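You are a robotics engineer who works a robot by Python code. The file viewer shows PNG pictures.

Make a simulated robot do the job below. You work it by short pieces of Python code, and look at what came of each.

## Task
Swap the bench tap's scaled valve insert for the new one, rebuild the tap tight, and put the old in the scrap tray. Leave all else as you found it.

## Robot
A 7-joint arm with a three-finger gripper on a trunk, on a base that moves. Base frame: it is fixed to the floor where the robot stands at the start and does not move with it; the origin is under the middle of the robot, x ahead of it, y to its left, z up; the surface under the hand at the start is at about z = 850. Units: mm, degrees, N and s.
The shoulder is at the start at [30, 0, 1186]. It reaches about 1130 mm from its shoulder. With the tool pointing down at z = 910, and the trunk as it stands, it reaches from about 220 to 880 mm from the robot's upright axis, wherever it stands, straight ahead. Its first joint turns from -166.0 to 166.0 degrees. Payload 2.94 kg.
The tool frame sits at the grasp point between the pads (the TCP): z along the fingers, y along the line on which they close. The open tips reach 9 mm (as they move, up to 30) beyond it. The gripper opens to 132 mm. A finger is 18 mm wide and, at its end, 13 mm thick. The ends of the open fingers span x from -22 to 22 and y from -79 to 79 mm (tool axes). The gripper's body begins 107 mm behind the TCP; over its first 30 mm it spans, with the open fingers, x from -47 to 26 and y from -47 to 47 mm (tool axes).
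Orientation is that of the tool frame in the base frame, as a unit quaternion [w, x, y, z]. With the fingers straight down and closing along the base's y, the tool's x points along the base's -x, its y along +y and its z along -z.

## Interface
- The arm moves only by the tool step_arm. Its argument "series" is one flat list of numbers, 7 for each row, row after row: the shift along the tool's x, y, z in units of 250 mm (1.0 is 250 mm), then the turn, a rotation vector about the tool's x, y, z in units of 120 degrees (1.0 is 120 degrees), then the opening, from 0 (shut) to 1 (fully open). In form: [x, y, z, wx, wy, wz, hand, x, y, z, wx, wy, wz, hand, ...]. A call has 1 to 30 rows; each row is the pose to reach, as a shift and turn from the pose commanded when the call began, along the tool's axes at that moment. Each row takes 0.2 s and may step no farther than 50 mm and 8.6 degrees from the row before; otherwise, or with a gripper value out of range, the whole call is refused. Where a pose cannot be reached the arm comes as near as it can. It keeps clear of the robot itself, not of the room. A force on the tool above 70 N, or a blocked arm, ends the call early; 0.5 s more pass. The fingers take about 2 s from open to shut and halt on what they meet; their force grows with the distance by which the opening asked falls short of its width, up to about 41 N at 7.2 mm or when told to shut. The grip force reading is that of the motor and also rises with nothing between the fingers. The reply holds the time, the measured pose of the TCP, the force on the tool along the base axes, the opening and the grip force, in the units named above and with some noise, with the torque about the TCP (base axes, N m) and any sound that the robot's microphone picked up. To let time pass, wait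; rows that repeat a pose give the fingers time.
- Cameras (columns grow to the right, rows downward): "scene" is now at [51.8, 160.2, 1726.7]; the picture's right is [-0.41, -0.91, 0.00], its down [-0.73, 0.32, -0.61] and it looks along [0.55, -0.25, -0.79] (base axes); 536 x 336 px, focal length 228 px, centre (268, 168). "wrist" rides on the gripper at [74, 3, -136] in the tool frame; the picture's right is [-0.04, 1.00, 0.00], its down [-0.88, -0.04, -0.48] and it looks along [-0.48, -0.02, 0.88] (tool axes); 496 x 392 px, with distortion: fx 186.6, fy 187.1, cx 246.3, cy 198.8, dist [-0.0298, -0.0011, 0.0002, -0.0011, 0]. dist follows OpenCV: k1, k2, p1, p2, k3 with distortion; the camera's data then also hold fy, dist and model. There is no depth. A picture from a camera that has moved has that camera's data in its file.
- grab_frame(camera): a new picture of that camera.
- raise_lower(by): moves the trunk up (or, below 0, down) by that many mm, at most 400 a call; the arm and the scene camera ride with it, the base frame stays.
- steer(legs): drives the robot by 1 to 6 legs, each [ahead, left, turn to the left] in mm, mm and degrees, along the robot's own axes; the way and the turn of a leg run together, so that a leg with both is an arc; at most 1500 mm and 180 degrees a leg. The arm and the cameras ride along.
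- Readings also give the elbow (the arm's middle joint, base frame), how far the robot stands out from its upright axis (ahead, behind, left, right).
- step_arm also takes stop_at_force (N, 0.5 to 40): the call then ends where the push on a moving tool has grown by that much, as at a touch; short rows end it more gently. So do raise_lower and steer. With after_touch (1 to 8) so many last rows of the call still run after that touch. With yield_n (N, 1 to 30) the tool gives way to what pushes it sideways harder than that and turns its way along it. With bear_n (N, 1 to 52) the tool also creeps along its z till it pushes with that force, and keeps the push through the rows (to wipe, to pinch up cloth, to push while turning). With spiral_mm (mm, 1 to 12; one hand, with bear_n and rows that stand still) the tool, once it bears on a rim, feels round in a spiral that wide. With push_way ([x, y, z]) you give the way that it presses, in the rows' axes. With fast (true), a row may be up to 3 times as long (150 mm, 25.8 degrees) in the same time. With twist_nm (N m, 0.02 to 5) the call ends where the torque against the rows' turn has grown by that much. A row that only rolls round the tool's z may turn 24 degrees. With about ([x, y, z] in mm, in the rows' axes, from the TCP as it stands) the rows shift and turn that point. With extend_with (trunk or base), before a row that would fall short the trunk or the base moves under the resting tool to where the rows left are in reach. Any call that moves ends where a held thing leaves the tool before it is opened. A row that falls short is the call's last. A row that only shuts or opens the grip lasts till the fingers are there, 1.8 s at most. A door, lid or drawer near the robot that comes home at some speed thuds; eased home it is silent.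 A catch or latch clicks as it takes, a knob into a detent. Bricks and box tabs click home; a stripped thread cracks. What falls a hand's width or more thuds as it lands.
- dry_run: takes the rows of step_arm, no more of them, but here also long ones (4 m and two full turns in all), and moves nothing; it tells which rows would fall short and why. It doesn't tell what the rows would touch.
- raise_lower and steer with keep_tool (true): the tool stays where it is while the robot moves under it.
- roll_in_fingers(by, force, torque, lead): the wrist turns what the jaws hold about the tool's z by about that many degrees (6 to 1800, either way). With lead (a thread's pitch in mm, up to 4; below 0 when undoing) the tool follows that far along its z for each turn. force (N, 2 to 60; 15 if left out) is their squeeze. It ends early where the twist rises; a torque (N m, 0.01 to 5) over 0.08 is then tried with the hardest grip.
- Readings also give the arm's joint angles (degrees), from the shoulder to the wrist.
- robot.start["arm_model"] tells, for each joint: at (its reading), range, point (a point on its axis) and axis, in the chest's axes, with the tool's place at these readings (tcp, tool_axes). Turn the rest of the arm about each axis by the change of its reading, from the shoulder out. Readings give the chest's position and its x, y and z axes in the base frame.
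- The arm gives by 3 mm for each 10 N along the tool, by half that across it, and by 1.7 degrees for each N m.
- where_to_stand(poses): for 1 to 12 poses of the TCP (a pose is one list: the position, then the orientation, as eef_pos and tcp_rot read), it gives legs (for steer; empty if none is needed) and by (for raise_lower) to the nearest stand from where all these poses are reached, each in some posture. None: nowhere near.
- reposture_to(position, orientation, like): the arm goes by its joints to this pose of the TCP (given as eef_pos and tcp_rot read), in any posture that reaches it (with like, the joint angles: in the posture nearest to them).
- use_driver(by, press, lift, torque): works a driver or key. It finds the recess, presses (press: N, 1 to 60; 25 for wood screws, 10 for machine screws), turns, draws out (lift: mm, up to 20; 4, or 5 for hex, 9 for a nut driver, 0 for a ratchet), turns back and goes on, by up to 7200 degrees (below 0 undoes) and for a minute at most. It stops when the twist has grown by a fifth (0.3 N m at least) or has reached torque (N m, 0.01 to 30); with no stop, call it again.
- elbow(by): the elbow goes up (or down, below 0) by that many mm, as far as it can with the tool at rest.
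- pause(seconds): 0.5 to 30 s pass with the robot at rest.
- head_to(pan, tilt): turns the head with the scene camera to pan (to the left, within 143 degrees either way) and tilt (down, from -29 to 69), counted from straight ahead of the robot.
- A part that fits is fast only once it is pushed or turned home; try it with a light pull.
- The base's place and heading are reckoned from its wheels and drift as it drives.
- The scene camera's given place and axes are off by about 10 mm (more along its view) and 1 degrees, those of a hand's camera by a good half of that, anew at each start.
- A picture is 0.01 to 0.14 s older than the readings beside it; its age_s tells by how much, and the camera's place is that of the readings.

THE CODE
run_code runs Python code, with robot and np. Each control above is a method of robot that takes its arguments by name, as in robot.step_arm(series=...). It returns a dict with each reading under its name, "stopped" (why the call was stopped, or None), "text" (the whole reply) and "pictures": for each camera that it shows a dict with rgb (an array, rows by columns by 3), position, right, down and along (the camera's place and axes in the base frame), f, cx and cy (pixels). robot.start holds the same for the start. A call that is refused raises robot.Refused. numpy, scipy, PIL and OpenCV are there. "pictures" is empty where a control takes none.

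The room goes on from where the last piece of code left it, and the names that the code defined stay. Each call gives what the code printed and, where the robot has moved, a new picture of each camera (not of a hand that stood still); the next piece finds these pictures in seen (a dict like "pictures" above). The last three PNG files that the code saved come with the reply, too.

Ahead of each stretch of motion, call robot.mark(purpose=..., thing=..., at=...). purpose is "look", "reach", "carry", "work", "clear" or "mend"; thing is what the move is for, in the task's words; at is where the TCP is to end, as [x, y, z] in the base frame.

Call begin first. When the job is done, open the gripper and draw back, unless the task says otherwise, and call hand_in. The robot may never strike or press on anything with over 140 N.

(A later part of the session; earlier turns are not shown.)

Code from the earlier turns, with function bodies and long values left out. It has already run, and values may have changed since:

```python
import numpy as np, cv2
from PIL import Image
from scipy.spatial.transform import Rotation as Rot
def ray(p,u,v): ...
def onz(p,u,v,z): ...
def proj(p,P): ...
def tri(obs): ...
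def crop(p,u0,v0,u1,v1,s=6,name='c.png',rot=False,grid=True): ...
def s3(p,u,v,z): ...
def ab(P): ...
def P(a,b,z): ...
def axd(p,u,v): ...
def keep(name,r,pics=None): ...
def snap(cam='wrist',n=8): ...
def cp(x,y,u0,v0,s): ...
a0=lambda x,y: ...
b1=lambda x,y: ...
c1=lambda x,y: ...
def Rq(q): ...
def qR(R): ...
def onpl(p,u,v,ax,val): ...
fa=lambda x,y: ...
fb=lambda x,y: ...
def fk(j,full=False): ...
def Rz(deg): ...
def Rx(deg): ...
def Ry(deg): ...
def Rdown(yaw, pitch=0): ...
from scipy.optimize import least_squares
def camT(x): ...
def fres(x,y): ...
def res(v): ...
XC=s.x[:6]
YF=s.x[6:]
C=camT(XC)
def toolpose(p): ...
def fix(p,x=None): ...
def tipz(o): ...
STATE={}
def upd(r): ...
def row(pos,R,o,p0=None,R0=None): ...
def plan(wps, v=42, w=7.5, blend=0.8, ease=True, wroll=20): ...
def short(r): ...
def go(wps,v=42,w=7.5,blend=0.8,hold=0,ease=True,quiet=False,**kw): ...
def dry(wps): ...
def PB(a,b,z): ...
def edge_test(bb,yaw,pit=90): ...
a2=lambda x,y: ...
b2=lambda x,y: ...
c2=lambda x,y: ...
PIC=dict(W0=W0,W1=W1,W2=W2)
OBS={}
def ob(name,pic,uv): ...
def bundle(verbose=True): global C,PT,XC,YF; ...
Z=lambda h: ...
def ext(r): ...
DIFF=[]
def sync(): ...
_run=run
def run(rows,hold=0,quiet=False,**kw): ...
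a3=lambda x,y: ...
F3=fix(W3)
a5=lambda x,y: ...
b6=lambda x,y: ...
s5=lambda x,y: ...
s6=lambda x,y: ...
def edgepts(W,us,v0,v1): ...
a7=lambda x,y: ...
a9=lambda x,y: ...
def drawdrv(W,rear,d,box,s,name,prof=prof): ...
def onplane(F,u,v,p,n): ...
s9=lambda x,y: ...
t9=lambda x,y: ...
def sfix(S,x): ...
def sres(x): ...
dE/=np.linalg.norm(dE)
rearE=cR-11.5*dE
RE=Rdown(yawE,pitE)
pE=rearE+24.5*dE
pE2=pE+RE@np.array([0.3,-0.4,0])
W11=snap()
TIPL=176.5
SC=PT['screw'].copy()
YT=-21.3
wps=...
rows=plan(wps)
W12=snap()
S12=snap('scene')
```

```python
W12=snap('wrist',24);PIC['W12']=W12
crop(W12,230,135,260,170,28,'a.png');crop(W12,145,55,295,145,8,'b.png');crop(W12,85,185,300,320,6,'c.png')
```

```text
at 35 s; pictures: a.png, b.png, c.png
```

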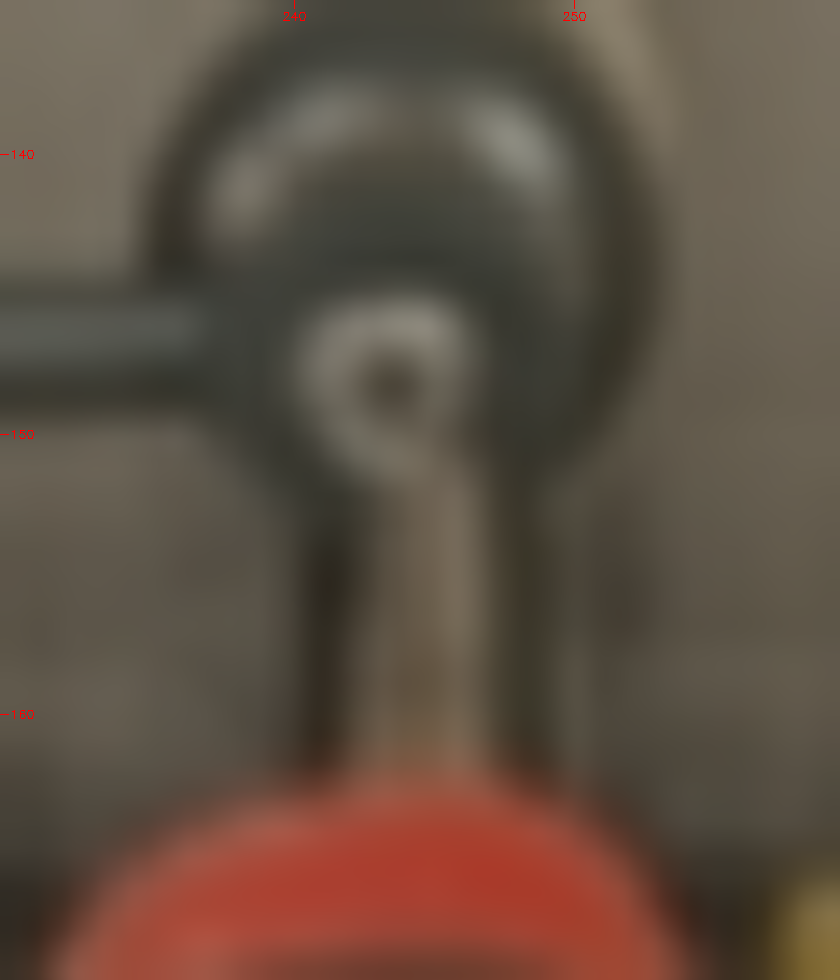

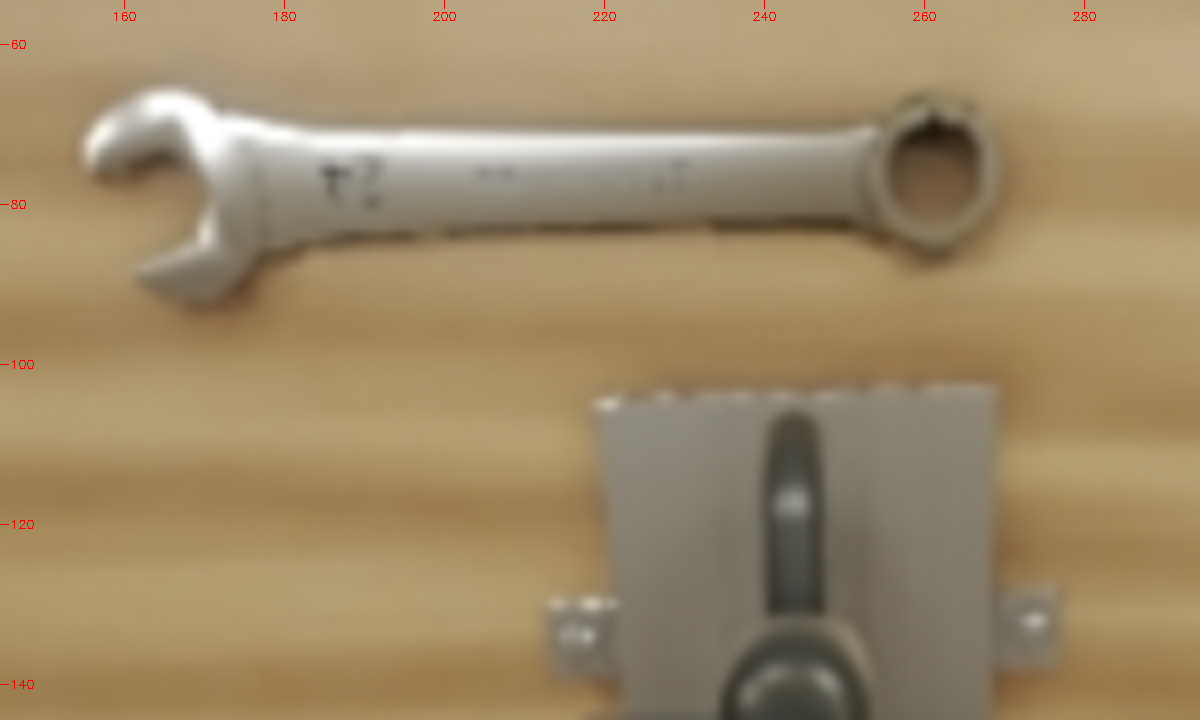

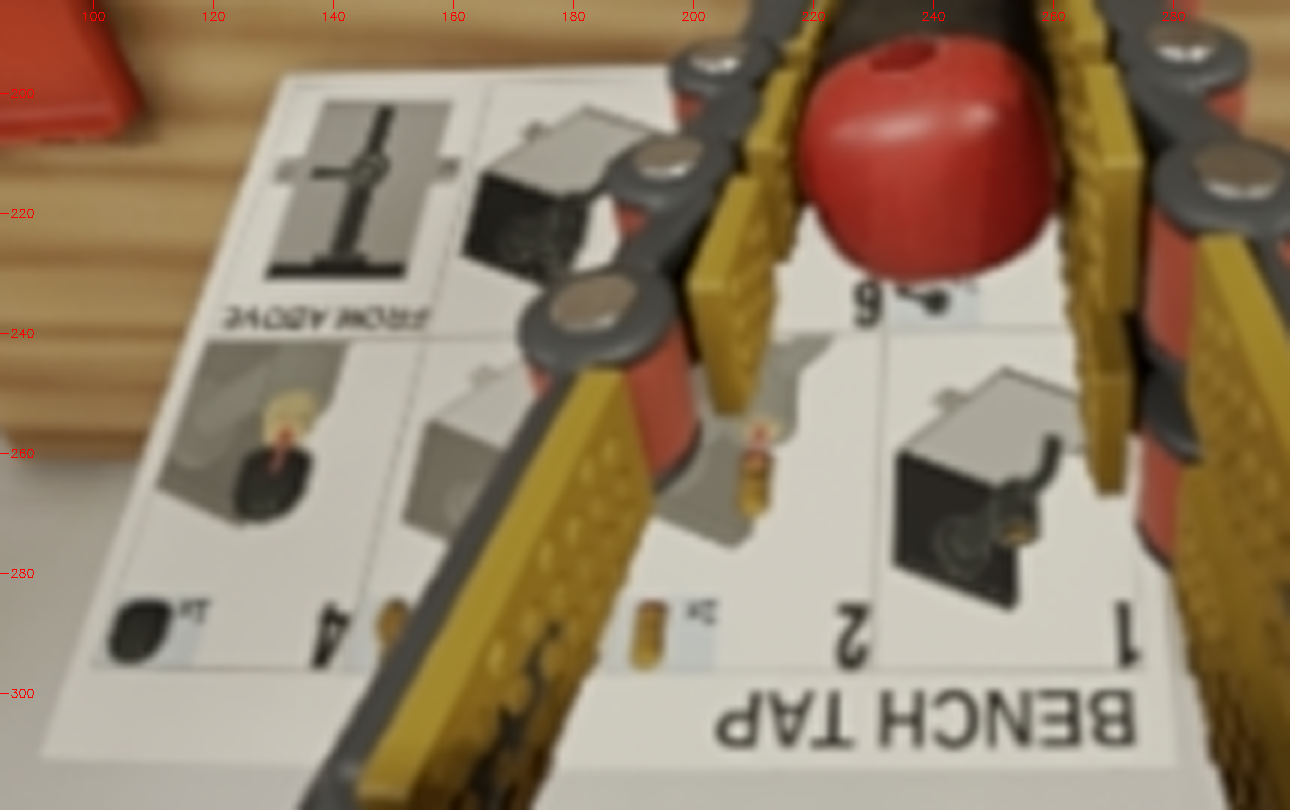

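```python
b12=lambda x,y:cp(x,y,145,55,8);c12=lambda x,y:cp(x,y,85,185,6);a12=lambda x,y:cp(x,y,230,135,28)
ob('screw','W12',a12(390,385))
for n,u in dict(ring=(934,174),pl1=(999,385),pl2=(594,399),n24=(354,181),jaw1=(136,279),lug=(1030,626)).items(): ob(n,'W12',b12(*u))
for n,u in dict(sh0=(285,75),shx=(421,337),sha=(266,278),shb=(404,277),shc=(368,168)).items(): ob(n,'W12',c12(*u))
def resid():
    for k in PIC:
        F=fix(PIC[k]);e={n:(proj(F,PT[n])-OBS[n][k]).round(1) for n in PT if k in OBS[n]}
        if e: print(k,' '.join(f'{n}{list(map(float,v))}' for n,v in e.items()))
resid();s=bundle(False);resid()
for n in('screw','ring','pl1','pl2','sh0'):print(n,PT[n])
print(np.mean(DIFF,0),np.std(DIFF,0),len(DIFF))
```

```text
W0 screw[1.0, 1.5] ring[0.2, 0.9] pl1[0.7, 1.0] pl2[0.3, 1.0] lug[0.8, 1.0] levend[0.7, 2.0] up2[1.2, 1.7] spout[0.7, 1.1] dhole[1.3, 0.4] dtip[1.7, 0.5] bhole[1.8, 0.8] b1[2.1, 0.5] b2[1.9, 0.2] b3[1.6, 1.2] b4[1.7, 1.1] newtop[1.9, 0.4]
W1 screw[0.3, -0.3] ring[0.5, -0.1] pl1[0.1, 0.1] pl2[0.2, 0.0] lug[0.1, 0.8] levend[0.4, 0.2] up2[0.2, -0.1] spout[0.1, 0.3] dhole[-0.0, 0.5] dtip[-0.0, 0.4] bhole[-0.1, 0.2] b1[-0.1, 0.3] b2[-0.0, 0.1] b3[-0.0, 0.2] b4[0.1, 0.1] newtop[0.1, 0.2] pl3[0.8, -0.6] lugc[0.4, 0.0]
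W2 lug[0.0, -0.6] dhole[-0.2, 0.1] dtip[-0.2, -0.2] bhole[0.0, -0.1] b1[-0.1, -0.0] b2[-0.0, 0.2] b3[0.0, -0.3] b4[-0.1, -0.2] newtop[-0.1, 0.0] pl3[-0.4, 0.1] lugc[-0.2, -0.2]
W3 dhole[0.4, -0.4] dtip[0.3, -0.1]
W5 screw[-0.2, 0.2] ring[-0.6, 0.2] pl1[-0.0, -0.1] pl2[-0.3, 0.6] levend[-0.2, -0.2] n24[-0.1, 0.1] jaw1[-0.2, 0.2] sh0[-0.2, 0.3] shx[-0.1, 0.0] sha[-0.2, 0.3] shb[-0.0, -0.1] sh6[-0.2, 0.4] sh5[-0.1, 0.2] sh1x[-0.2, 0.3] shc[-0.1, 0.2]
W6 screw[-0.1, 0.1] ring[0.2, 0.1] pl1[-0.4, 0.2] pl2[0.3, -0.0] lug[-0.6, 0.1] n24[-0.1, 0.1] jaw1[0.0, -0.0] sh0[0.0, -0.1] shx[-0.1, 0.1] sha[0.0, -0.2] shb[-0.2, 0.2] sh6[0.1, -0.3] sh5[-0.0, -0.1] sh1x[0.0, -0.2] shc[-0.0, -0.1]
W12 screw[1.0, 0.4] ring[0.8, 0.0] pl1[0.6, 0.6] pl2[1.3, 0.5] lug[0.5, 0.5] n24[0.7, 0.6] jaw1[0.4, -0.0] sh0[0.7, 0.6] shx[1.2, 1.2] sha[0.2, 0.6] shb[0.9, 0.5] shc[0.1, 0.9]
cam [ 0.43  5.35  5.36  0.16 -0.46 -0.87] [0.22 0.25 1.19 0.1  0.09 0.06] fing [ 16.47  12.68   8.31 -16.3  -23.2  -42.07 -48.98 -67.63] rms 0.6960383927188912
W0 screw[0.8, 1.4] ring[-0.0, 0.9] pl1[0.6, 0.9] pl2[0.1, 0.9] lug[0.7, 0.9] levend[0.6, 1.9] up2[1.1, 1.6] spout[0.6, 0.9] dhole[1.2, 0.3] dtip[1.6, 0.4] bhole[1.8, 0.7] b1[2.0, 0.4] b2[1.9, 0.1] b3[1.6, 1.2] b4[1.6, 1.0] newtop[1.8, 0.3]
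W1 screw[-0.1, -0.3] ring[0.3, -0.2] pl1[-0.1, -0.0] pl2[-0.0, -0.1] lug[0.0, 0.7] levend[0.2, 0.2] up2[0.1, -0.1] spout[-0.1, 0.2] dhole[-0.1, 0.4] dtip[-0.1, 0.3] bhole[-0.2, 0.2] b1[-0.1, 0.3] b2[-0.1, 0.1] b3[-0.1, 0.2] b4[-0.0, 0.1] newtop[-0.0, 0.1] pl3[0.7, -0.6] lugc[0.3, -0.1]
W2 lug[-0.1, -0.7] dhole[-0.2, 0.1] dtip[-0.3, -0.2] bhole[-0.0, -0.1] b1[-0.1, -0.0] b2[-0.1, 0.1] b3[-0.0, -0.3] b4[-0.1, -0.2] newtop[-0.2, 0.0] pl3[-0.5, 0.0] lugc[-0.3, -0.2]
W3 dhole[0.4, -0.4] dtip[0.4, -0.1]
W5 screw[-0.5, 0.0] ring[-0.8, 0.2] pl1[-0.2, -0.2] pl2[-0.6, 0.4] levend[-0.4, -0.3] n24[-0.4, -0.1] jaw1[-0.4, 0.2] sh0[-0.5, 0.0] shx[-0.6, -0.4] sha[-0.5, 0.1] shb[-0.5, -0.3] sh6[-0.4, 0.3] sh5[-0.3, 0.1] sh1x[-0.4, 0.2] shc[-0.4, -0.1]
W6 screw[-0.3, -0.1] ring[-0.1, 0.1] pl1[-0.5, 0.0] pl2[0.1, -0.2] lug[-0.7, -0.1] n24[-0.1, -0.1] jaw1[0.0, -0.0] sh0[0.0, -0.3] shx[-0.1, -0.1] sha[0.2, -0.3] shb[-0.2, 0.1] sh6[0.1, -0.4] sh5[-0.1, -0.3] sh1x[-0.0, -0.3] shc[0.2, -0.2]
W12 screw[0.8, 0.3] ring[0.6, -0.1] pl1[0.4, 0.5] pl2[1.0, 0.4] lug[0.4, 0.4] n24[0.5, 0.4] jaw1[0.2, -0.1] sh0[0.5, 0.4] shx[1.0, 0.8] sha[0.2, 0.3] shb[0.7, 0.3] shc[0.1, 0.6]
screw [ 637.18   84.96 1006.37]
ring [536.18 167.11 856.35]
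pl1 [594.01 165.46 850.98]
pl2 [551.14  54.47 851.24]
sh0 [ 671.34 -302.59  853.64]
[-0.07 -0.1  -0.38 -0.16  0.06 -0.01] [0.49 0.74 1.02 0.09 0.1  0.09] 11
at 35 s; pictures: none, as the robot has not moved
```

```python
F12=fix(W12);SC12=onz(F12,*a12(390,385),1006.4);print(SC12,PT['screw'])
TIP=np.array([-0.7,0.5,176.5]);RT=Rdown(YT)
tg=SC12+Z(8)-RT@TIP
robot.mark(purpose='reach',thing='handle screw',at=list(tg))
r=go([(tg,RT)],v=12,hold=1)
print(STATE['pos']-tg,np.degrees(Rot.from_matrix(RT.T@STATE['R']).as_rotvec()))
W13=snap('wrist',24);crop(W13,230,135,260,170,28,'a.png');print(proj(fix(W13),SC12),proj(C,TIP))
```

```text
[ 636.2    83.89 1006.4 ] [ 637.18   84.96 1006.37]
time_s: 36.1 | eef_pos: [635.6, 82.8, 1190.0] | force: [0.8, 0.0, -1.1] | torque: [-0.03, -0.03, 0.0] | opening: 32.6 | finger_force: 41.1 | joint angles: [8.4, -4.8, 13.9, 110.4, 0.5, 60.4, -9.3] | joints allow a turn about the tool's z of: [180.0, -160.0]
[-0.35 -2.91 -0.96] [-0.09 -0.01  0.12]
[246.56 148.98] [244.98 150.51]
at 36 s; pictures: scene, wrist, a.png
```

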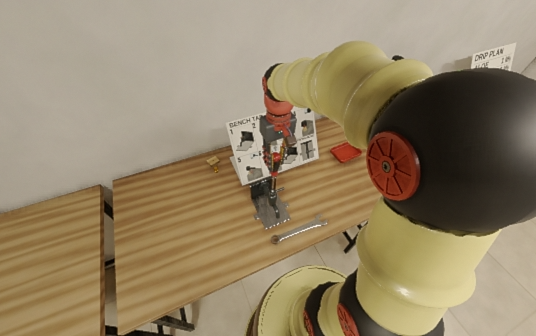

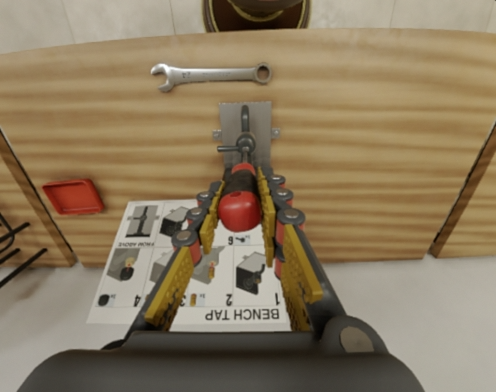

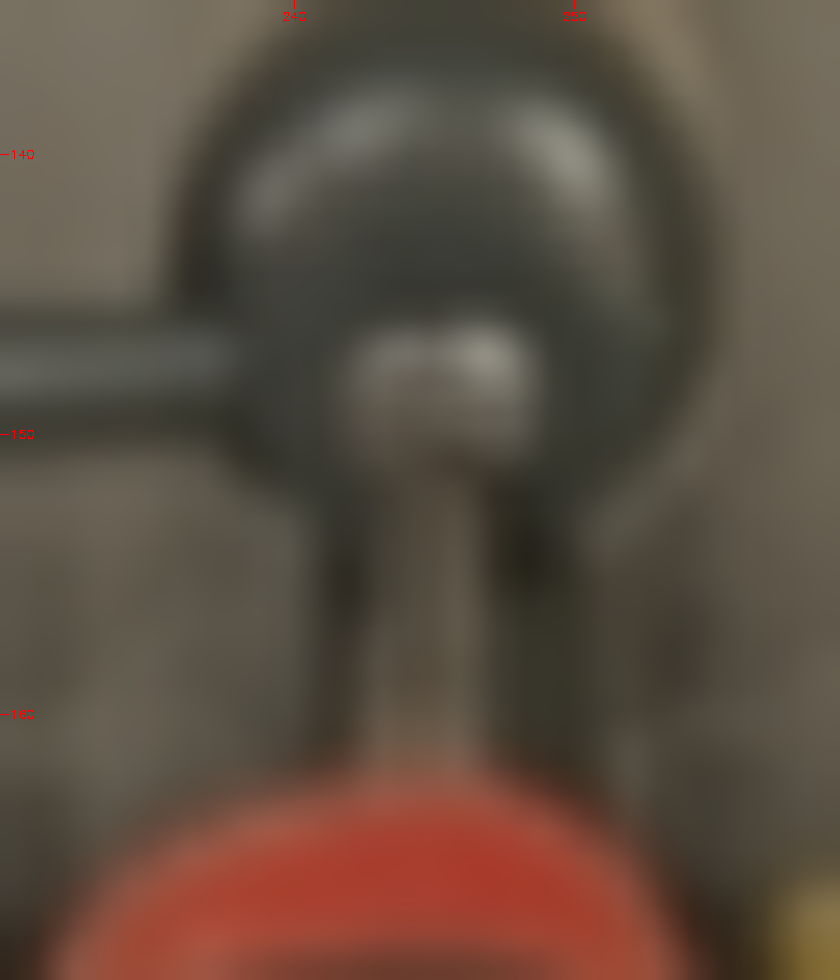

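```python
# filtered pose: commanded motion plus both noisy readings
KF=dict(vp=0.6**2,vr=0.07**2)
def meas(r):
    p=robot.grab_frame(camera='wrist')['pictures']['wrist'];pc,Rcam=toolpose(p)
    pr,Rr=np.array(r['eef_pos']),Rq(r['tcp_rot'])
    DIFF.append(np.r_[Rcam.T@(pr-pc),np.degrees(Rot.from_matrix(Rcam.T@Rr).as_rotvec())])
    return (pc+pr)/2,Rot.from_matrix([Rcam,Rr]).mean().as_matrix()
def fuse(r,pp=None,Rp=None,qp=0,qr=0):
    pm,Rm=meas(r);mp,mr=0.75**2,0.08**2
    if pp is None: STATE['pos'],STATE['R']=pm,Rm;KF.update(vp=mp,vr=mr)
    else:
        vp=KF['vp']+qp**2;vr=KF['vr']+qr**2;k=vp/(vp+mp);kr=vr/(vr+mr)
        STATE['pos']=pp+k*(pm-pp);STATE['R']=Rp@Rot.from_rotvec(kr*Rot.from_matrix(Rp.T@Rm).as_rotvec()).as_matrix();KF.update(vp=vp*(1-k),vr=vr*(1-kr))
    STATE['r']=r;STATE['open']=r['opening'];STATE['meas']=(pm,Rm)
def run(rows,hold=0,quiet=False,**kw):
    p0,R0=STATE['pos'].copy(),STATE['R'].copy()
    r=_run(rows,hold,quiet,**kw);pe,Re=np.array(rows[-1][0],float),rows[-1][1]
    free=not r['stopped'] and not any(k in kw for k in('bear_n','yield_n','about')) and np.linalg.norm(r['force'])<3
    d=np.linalg.norm(pe-p0);an=np.degrees(Rot.from_matrix(R0.T@Re).magnitude())
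    if free: fuse(r,pe,Re,0.15+0.008*d+0.01*an,0.02+0.0004*d+0.002*an)
    elif r['stopped'] and np.linalg.norm(r['force'])<4 and an<1 and 0.1<d<60 and not any(k in kw for k in('bear_n','yield_n','about','after_touch')):
        u=(pe-p0)/d;pm,_=meas(r);fuse(r,p0+u*((pm-p0)@u),Re,0.2,0.03)
    else: fuse(r)
    if not quiet: print('   at',STATE['pos'].round(2),'meas-at',(STATE['meas'][0]-STATE['pos']).round(1),'rot err',np.degrees(Rot.from_matrix(Re.T@STATE['R']).as_rotvec()).round(2))
    return r
def call(name,**kw):
    r=getattr(robot,name)(**kw);short(r)
    if name=='pause': fuse(r,STATE['pos'],STATE['R'],0.05,0.01)
    else: fuse(r)
    print('   at',STATE['pos'].round(2));return r
_snap=snap
def snap(cam='wrist',n=12):
    p=_snap(cam,n)
    if cam=='wrist': p['tool']=(STATE['pos'].copy(),STATE['R'].copy())
    return p
_toolpose=toolpose
def toolpose(p): return p['tool'] if 'tool' in p else _toolpose(p)
STATE['pos']=tg+np.array([0,-1.,-0.7]);STATE['R']=RT
robot.mark(purpose='work',thing='handle screw',at=list(tg-Z(8)))
r=call('use_driver',by=-1080,press=10,lift=4)
print(r['text'])
W14=snap('wrist');crop(W14,205,120,285,240,9,'a.png')
```

```text
time_s: 89.8 | eef_pos: [641.4, 75.4, 1185.4] | force: [-0.6, -0.5, -0.7] | torque: [-0.02, -0.01, 0.01] | opening: 32.6 | finger_force: 41.3 | joint angles: [9.2, -8.7, 21.2, 106.9, 1.2, 58.2, -66.1] | turned: -504.0 | stopped: the bit has slid off the head
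   at [ 641.62   75.41 1185.24]
time_s: 89.8
eef_pos: [641.4, 75.4, 1185.4]
tcp_rot: [0.018, -0.294, 0.956, -0.009]
force: [-0.6, -0.5, -0.7]
torque: [-0.02, -0.01, 0.01]
opening: 32.6
finger_force: 41.3
joint angles: [9.2, -8.7, 21.2, 106.9, 1.2, 58.2, -66.1]
elbow: [301.5, 272.7, 1620.1]
trunk travel left (down, up): [-255.0, 285.0]
robot x, y, heading: [229.0, 314.9, -21.9]
stands out: [523.0, 292.0, 275.0, 270.0]
chest position: [229.3, 314.9, 1190.4]
chest axes: [[0.9268, -0.3756, -0.0031], [0.3756, 0.9268, -0.0005], [0.003, -0.0007, 1.0]]
head pan, tilt: [-23.9, 52.4]
turned: -504.0
stopped: the bit has slid off the head
at 90 s; pictures: scene, wrist, a.png
```

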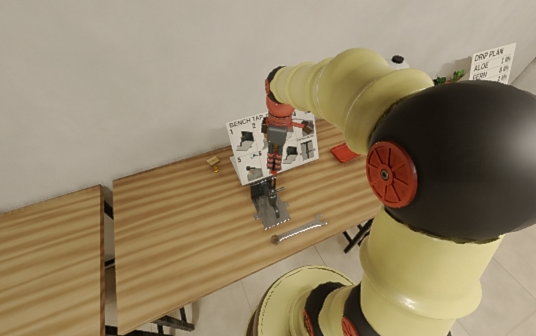

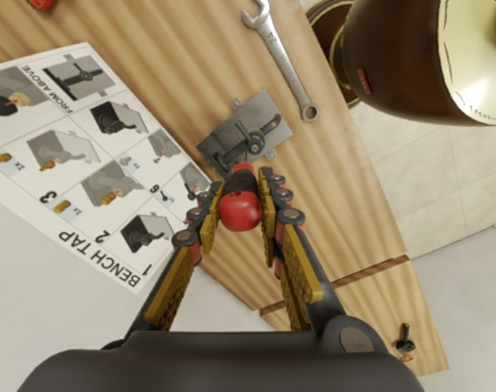

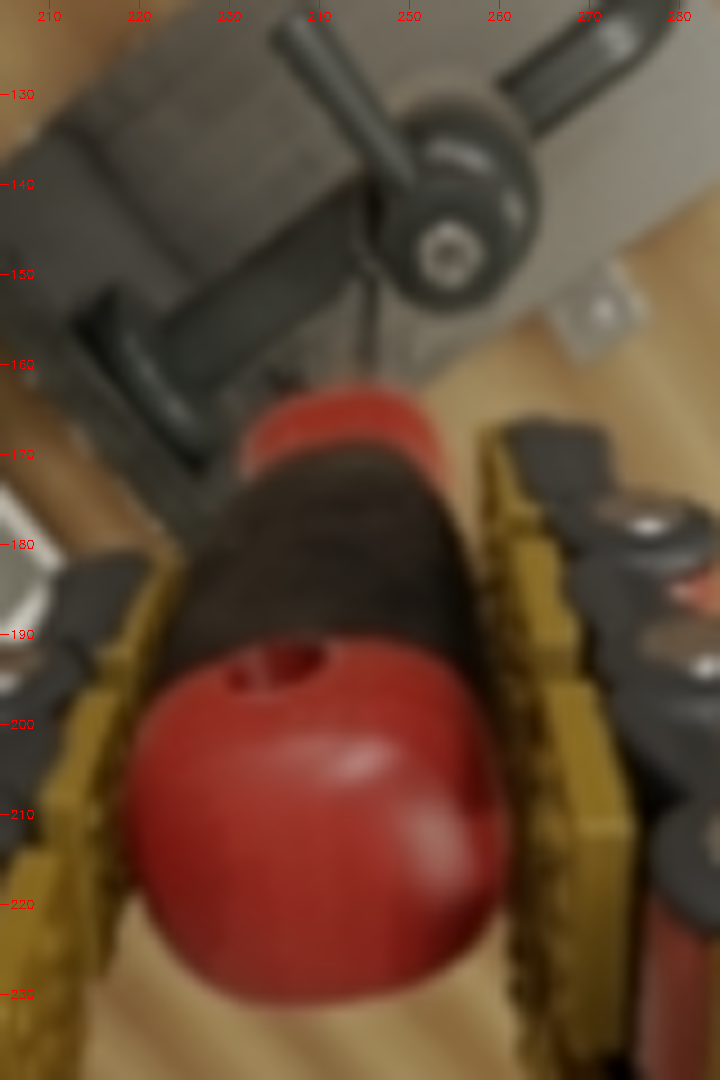

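```python
W14=snap('wrist',32)
def enh(W,u0,v0,u1,v1,s,name,lo=None,hi=None):
    a=W['f32'].copy();reg=a[int(v0):int(v1),int(u0):int(u1)];lo=np.percentile(reg,0.5) if lo is None else lo;hi=np.percentile(reg,99.7) if hi is None else hi
    return crop(np.clip((a-lo)/(hi-lo)*255,0,255).astype(np.uint8),u0,v0,u1,v1,s,name)
enh(W14,232,135,268,168,28,'a.png')
print(STATE['pos']+STATE['R']@TIP, proj(fix(W14),SC12), onz(fix(W14),254.5,147.6,1006.4))
S14=snap('scene',16);enh(S14,255,160,295,205,22,'b.png')
```

```text
[ 649.22   74.97 1008.9 ] [253.86 146.41] [ 637.25   85.83 1006.4 ]
at 90 s; pictures: a.png, b.png
```

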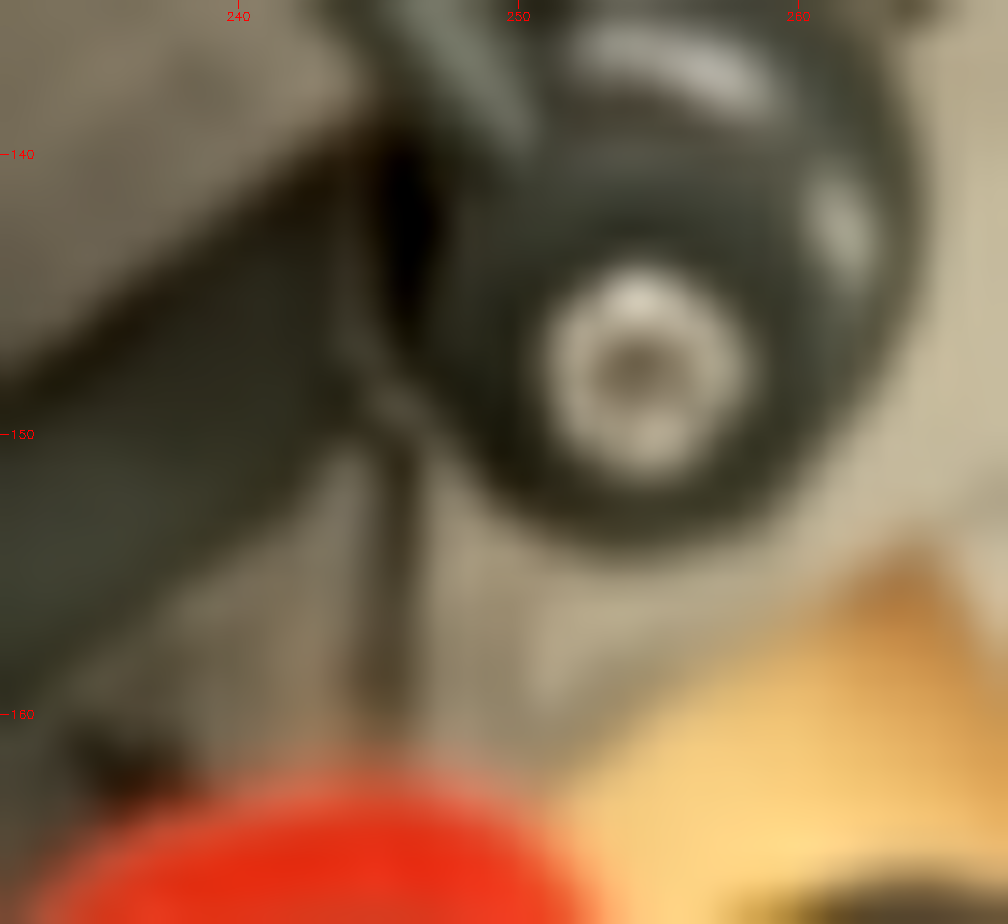

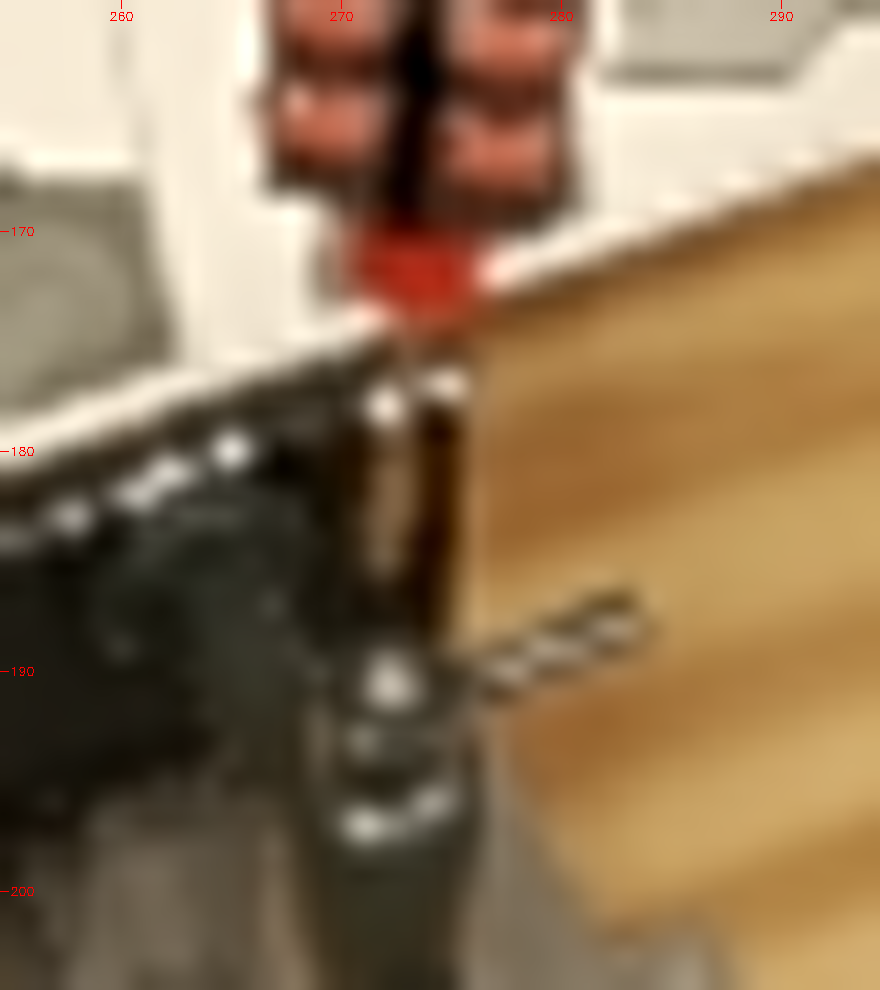

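```python
PIC['W14']=W14;ob('screw','W14',(254.55,147.7))
print(np.linalg.norm(onz(F3,*a3(333,877),855)-onz(F3,*a3(333,853),857)))
robot.mark(purpose='mend',thing='handle screw',at=list(SC12+Z(186)))
SCm=np.array([636.8,84.8,1006.4])
Y2=-100
R2=Rdown(Y2)
p2=SCm+Z(176.5+16)+R2@np.array([-16,0,0])
r=go([(STATE['pos']+Z(12),None,0,8),(p2,R2)],w=8,hold=1)
W15=snap('wrist',32);enh(W15,222,125,268,168,22,'a.png');print(proj(fix(W15),SCm),proj(C,[0,0,176.5]))
```

```text
13.061715450422803
time_s: 94.2 | eef_pos: [633.3, 68.5, 1200.7] | force: [-0.7, 0.9, -1.1] | torque: [0.02, 0.0, 0.01] | opening: 32.6 | finger_force: 40.8 | joint angles: [9.8, -8.4, 20.4, 105.3, 0.0, 62.3, 68.1] | joints allow a turn about the tool's z of: [100.0, -240.0]
   at [ 632.91   69.42 1200.41] meas-at [-0.2  0.1  0.3] rot err [-0.14 -0.11 -0.11]
[244.91 137.97] [244.66 150.1 ]
at 94 s; pictures: scene, wrist, a.png
```

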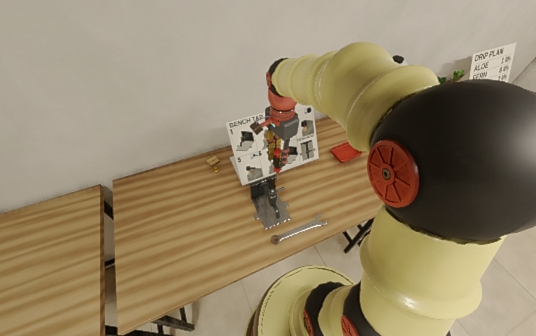

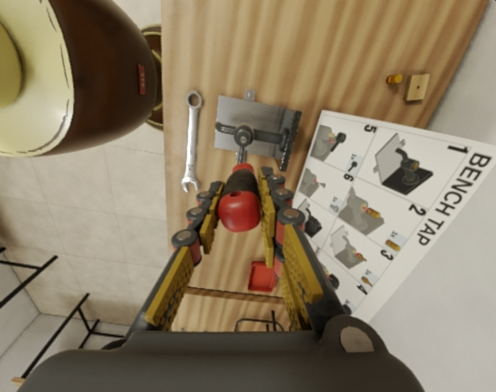

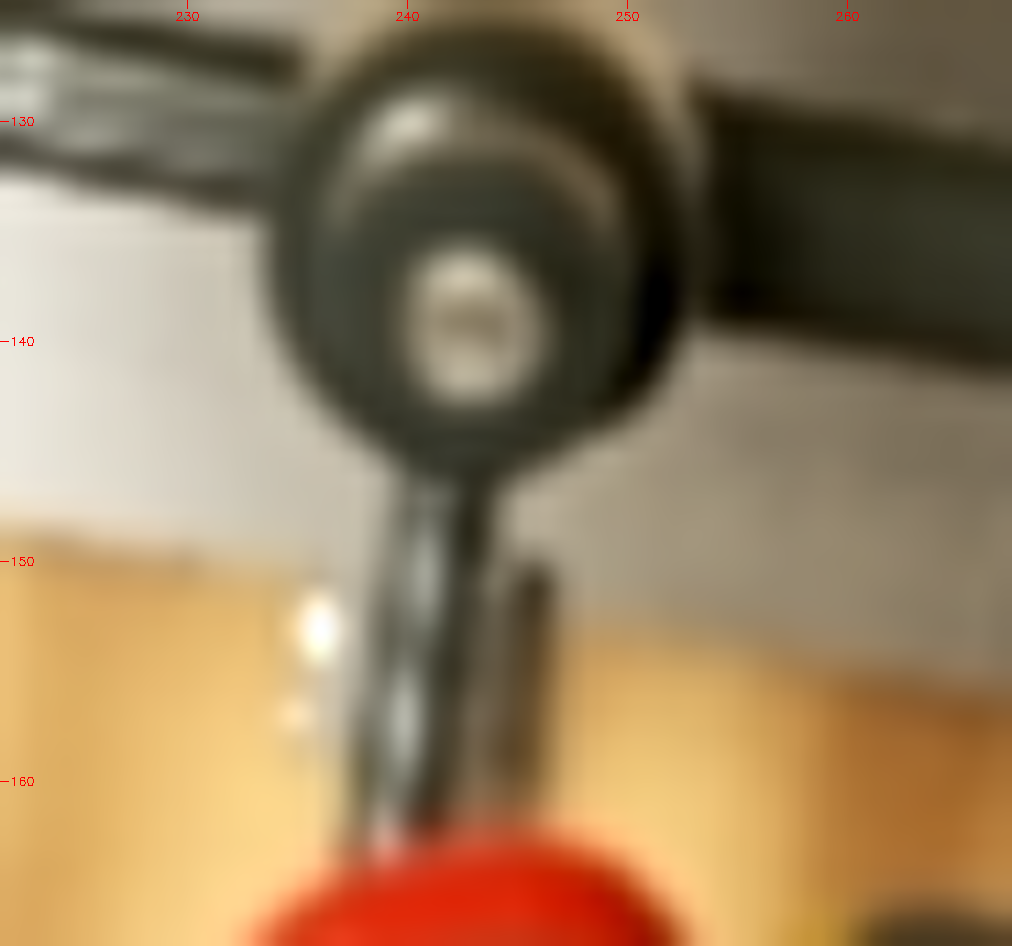

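```python
PIC['W15']=W15;ob('screw','W15',(242.9,139.3))
def mosaic(W,names,rad=9,s=12,name='m.png',cols=6):
    F=fix(W);tiles=[];org={}
    for n in names:
        u,v=proj(F,PT[n])
        if not(rad<u<495-rad and rad<v<391-rad): continue
        u0,v0=int(round(u))-rad,int(round(v))-rad
        c=cv2.resize(np.ascontiguousarray(W['rgb'][v0:v0+2*rad,u0:u0+2*rad]),None,fx=s,fy=s,interpolation=cv2.INTER_CUBIC)
        x,y=int((u-u0+.5)*s),int((v-v0+.5)*s);cv2.drawMarker(c,(x,y),(0,255,255),cv2.MARKER_CROSS,9,1);cv2.putText(c,n,(3,14),0,.5,(255,0,255),1)
        i=len(tiles);org[n]=(u0,v0,(i%cols)*2*rad*s,(i//cols)*2*rad*s,s);tiles.append(c)
    while len(tiles)%cols: tiles.append(np.zeros_like(tiles[0]))
    Image.fromarray(np.vstack([np.hstack(tiles[i:i+cols]) for i in range(0,len(tiles),cols)])).save(name);return org
def mob(pic,org,d):
    for n,(x,y) in d.items():
        u0,v0,x0,y0,s=org[n];ob(n,pic,cp(x-x0,y-y0,u0,v0,s))
NM=['ring','pl1','pl2','n24','jaw1','lug','sh0','shx','sha','shb','shc','sh5','sh6','sh1x','bhole','b1','b2','newtop']
o14=mosaic(W14,NM,name='a.png');o15=mosaic(W15,NM,name='b.png')
```

```text
at 94 s; pictures: a.png, b.png
```

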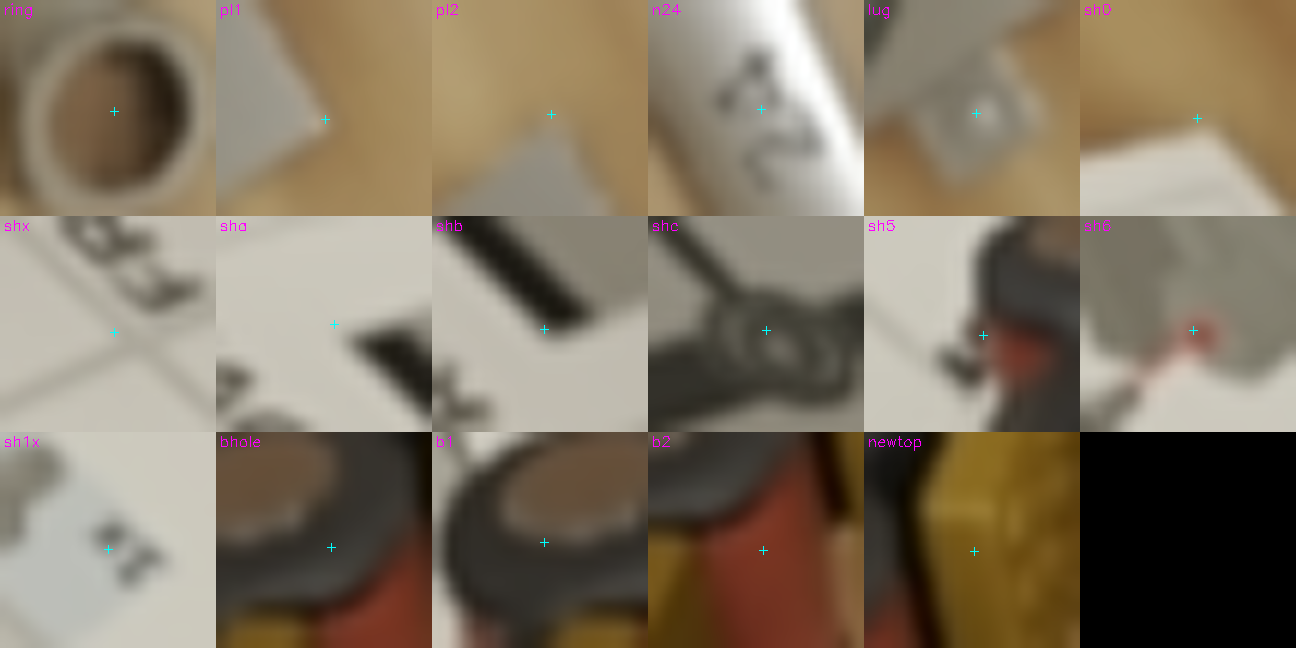

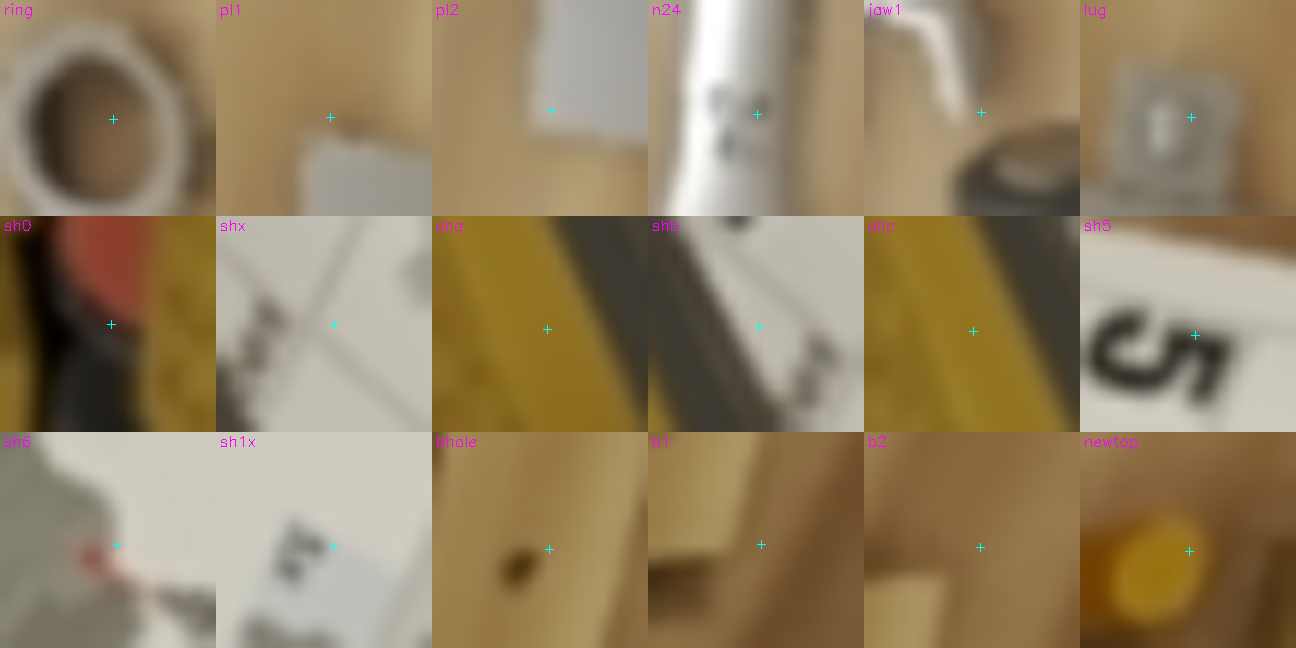

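```python
mob('W14',o14,dict(ring=(119,119),pl1=(333,126),pl2=(557,116),n24=(768,119),lug=(985,118),sh0=(1211,125),shx=(131,345),sha=(345,337),shb=(556,340),shc=(778,345),sh6=(1198,338),sh1x=(127,554)))
mob('W15',o15,dict(ring=(93,131),pl1=(303,136),pl2=(529,129),n24=(737,124),jaw1=(957,124),lug=(1170,131),shx=(306,337),sh5=(1160,357),sh6=(93,560),sh1x=(300,553),bhole=(519,569),b1=(726,556),b2=(949,573),newtop=(1160,569)))
import types
def bundle(verbose=False,sp=0.8,sr=0.09):
    global XC,YF,C,PT,DP
    names=[n for n in OBS if len(OBS[n])>1]; pics=[k for k in PIC if any(k in OBS[n] for n in names)]; TP={k:toolpose(PIC[k]) for k in pics}
    X0=np.array([tri([(fix(PIC[k]),*uv) for k,uv in OBS[n].items()])[0] for n in names]);npic=len(pics)
    IDX={k:[j for j,n in enumerate(names) if k in OBS[n]] for k in pics};UV={k:np.array([OBS[names[j]][k] for j in IDX[k]]) for k in pics}
    def f(v):
        x=v[:6];dp=v[14:14+6*npic].reshape(-1,6);X=v[14+6*npic:].reshape(-1,3);c=camT(x);out=[res(v[:14])]
        for i,k in enumerate(pics):
            pos,R=TP[k]; R=Rot.from_rotvec(np.radians(dp[i,3:])).as_matrix()@R; pos=pos+dp[i,:3]
            out.append(((proj(c,(X[IDX[k]]-pos)@R)-UV[k])/0.35).ravel())
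            m=0.7 if 'tool' in PIC[k] else 1
            out.append(dp[i]/(np.array([6,6,1,.15,.15,.7]) if k=='W0' else m*np.array([sp,sp,sp,sr,sr,sr])))
        return np.concatenate(out)
    s=least_squares(f,np.r_[XC,YF,np.zeros(6*npic),X0.ravel()],loss='soft_l1',f_scale=2)
    sd=np.sqrt(np.diag(np.linalg.inv(s.jac.T@s.jac)))
    XC=s.x[:6];YF=s.x[6:14];C=camT(XC);X=s.x[14+6*npic:].reshape(-1,3);PT=dict(zip(names,X));DP=dict(zip(pics,s.x[14:14+6*npic].reshape(-1,6)))
    print('cam',XC,sd[:6],'fing',YF,'rms',s.fun.std(),'fingrms',fres(XC,YF).std())
    if verbose:
        for k in pics: print(k,DP[k])
    return s
s=bundle(True)
for n in('screw','ring','pl1','pl2','sh0','bhole','newtop'):print(n,PT[n])
for k in('W12','W14','W15'): print(k,onz(fix(PIC[k]),*OBS['screw'][k],PT['screw'][2]))
print(onz(fix(W13),245.3,149.3,PT['screw'][2]))
print(onpl(C,245.1,150.6,2,176.5),proj(C,[0,0,176.5]))
```

```text
cam [ 0.08  5.32  4.55  0.43 -0.45 -0.88] [0.18 0.24 1.11 0.07 0.08 0.07] fing [ 16.45  12.67   8.3  -16.59 -23.57 -42.49 -49.44 -68.15] rms 0.7365231061314172 fingrms 0.6476238565422672
W0 [ 0.85 -1.17  1.65 -0.03 -0.08  0.78]
W1 [ 0.06 -0.18  0.69 -0.03 -0.06 -0.05]
W2 [-0.93  0.2   0.36 -0.01  0.05 -0.04]
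W3 [-1.19  0.77 -0.33  0.   -0.01  0.01]
W5 [-0.61 -0.91 -0.24 -0.04 -0.03 -0.05]
W6 [-0.04  0.18 -0.21 -0.01  0.03 -0.03]
W12 [ 0.86  0.51  0.55 -0.02 -0.05  0.03]
W14 [-0.27 -0.5  -0.43  0.01  0.01 -0.07]
W15 [ 2.43  0.19 -0.38 -0.   -0.04  0.07]
screw [ 636.09   84.92 1007.14]
ring [534.77 167.31 857.45]
pl1 [592.3  165.55 852.29]
pl2 [549.44  54.49 852.46]
sh0 [ 669.37 -301.79  854.11]
bhole [1034.2    95.77  859.84]
newtop [975.87 122.08 875.69]
W12 [ 635.03   84.44 1007.14]
W14 [ 636.31   85.39 1007.14]
W15 [ 633.3    84.56 1007.14]
[ 634.76   82.25 1007.14]
[  0.15   0.75 176.5 ] [244.64 150.69]
at 94 s; pictures: none, as the robot has not moved
```

```python
TIP=np.array([0.0,0.75,176.5])
SCl=onz(fix(W15),242.9,139.3,1007.1)
tg=SCl+Z(7)-R2@TIP
r=go([(tg+Z(4),R2),(tg,R2)],v=10,hold=1)
W16=snap('wrist',32);enh(W16,230,135,260,165,30,'a.png');print(proj(fix(W16),SCl),proj(C,TIP),proj(C,TIP+[0,0,7]))
```

```text
time_s: 95.7 | eef_pos: [632.1, 84.8, 1188.3] | force: [0.9, -0.3, -0.6] | torque: [-0.07, -0.11, -0.01] | opening: 32.6 | finger_force: 40.7 | joint angles: [8.3, -9.4, 21.2, 107.1, 0.3, 60.7, 69.7] | joints allow a turn about the tool's z of: [100.0, -240.0]
   at [ 632.3    85.3  1189.74] meas-at [-0.3  0.6 -0.8] rot err [-0.14  0.04  0.04]
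[245.12 150.21] [245.1  150.68] [245.17 149.68]
at 96 s; pictures: scene, wrist, a.png
```

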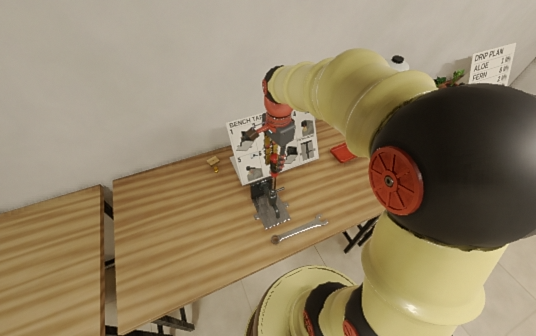

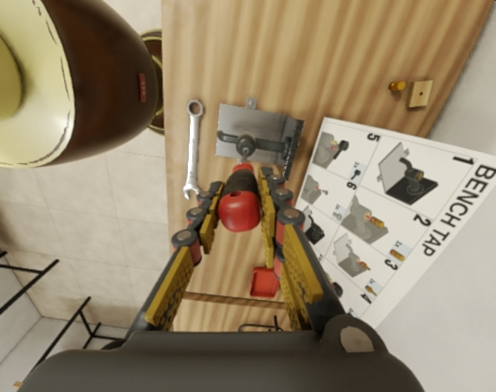

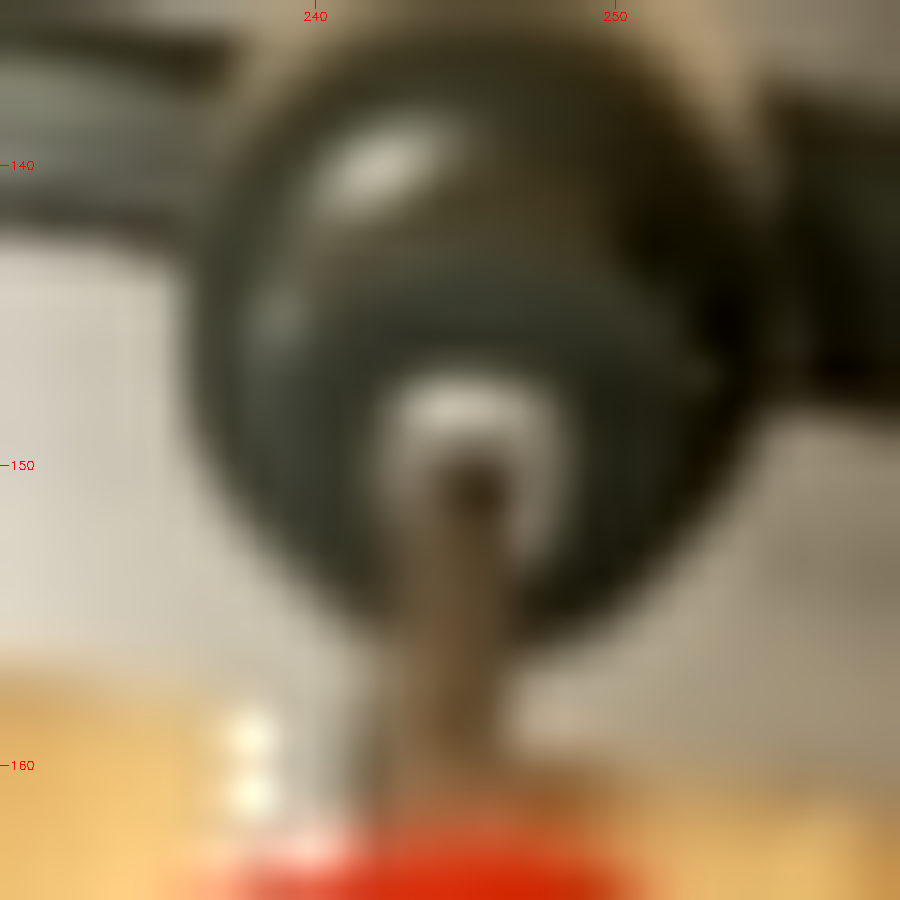

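```python
p=STATE['pos']+STATE['R']@np.array([-0.7,0.1,0]);Rk=STATE['R'].copy()
robot.mark(purpose='work',thing='handle screw',at=list(p-Z(9)))
r=run([(p-Z(k),Rk,0) for k in (1.5,3,4.5,6,7.5,9,10.5,12,13.5,15)],stop_at_force=4)
W17=snap('wrist',32);enh(W17,230,135,260,165,30,'a.png')
```

```text
time_s: 96.8 | eef_pos: [632.2, 84.0, 1189.6] | force: [0.6, 0.5, -0.3] | torque: [0.04, -0.07, 0.02] | opening: 32.6 | finger_force: 40.8 | joint angles: [8.4, -9.1, 21.1, 106.8, 0.3, 61.0, 69.6] | joints allow a turn about the tool's z of: [100.0, -240.0] | stopped in row 3: the force on the tool changed by as much as was asked; the commanded pose now lies on the row's line, as far along as the tool got
   at [ 632.27   85.1  1189.19] meas-at [-0.1 -0.3  0. ] rot err [0.05 0.06 0.05]
at 97 s; pictures: scene, wrist, a.png
```

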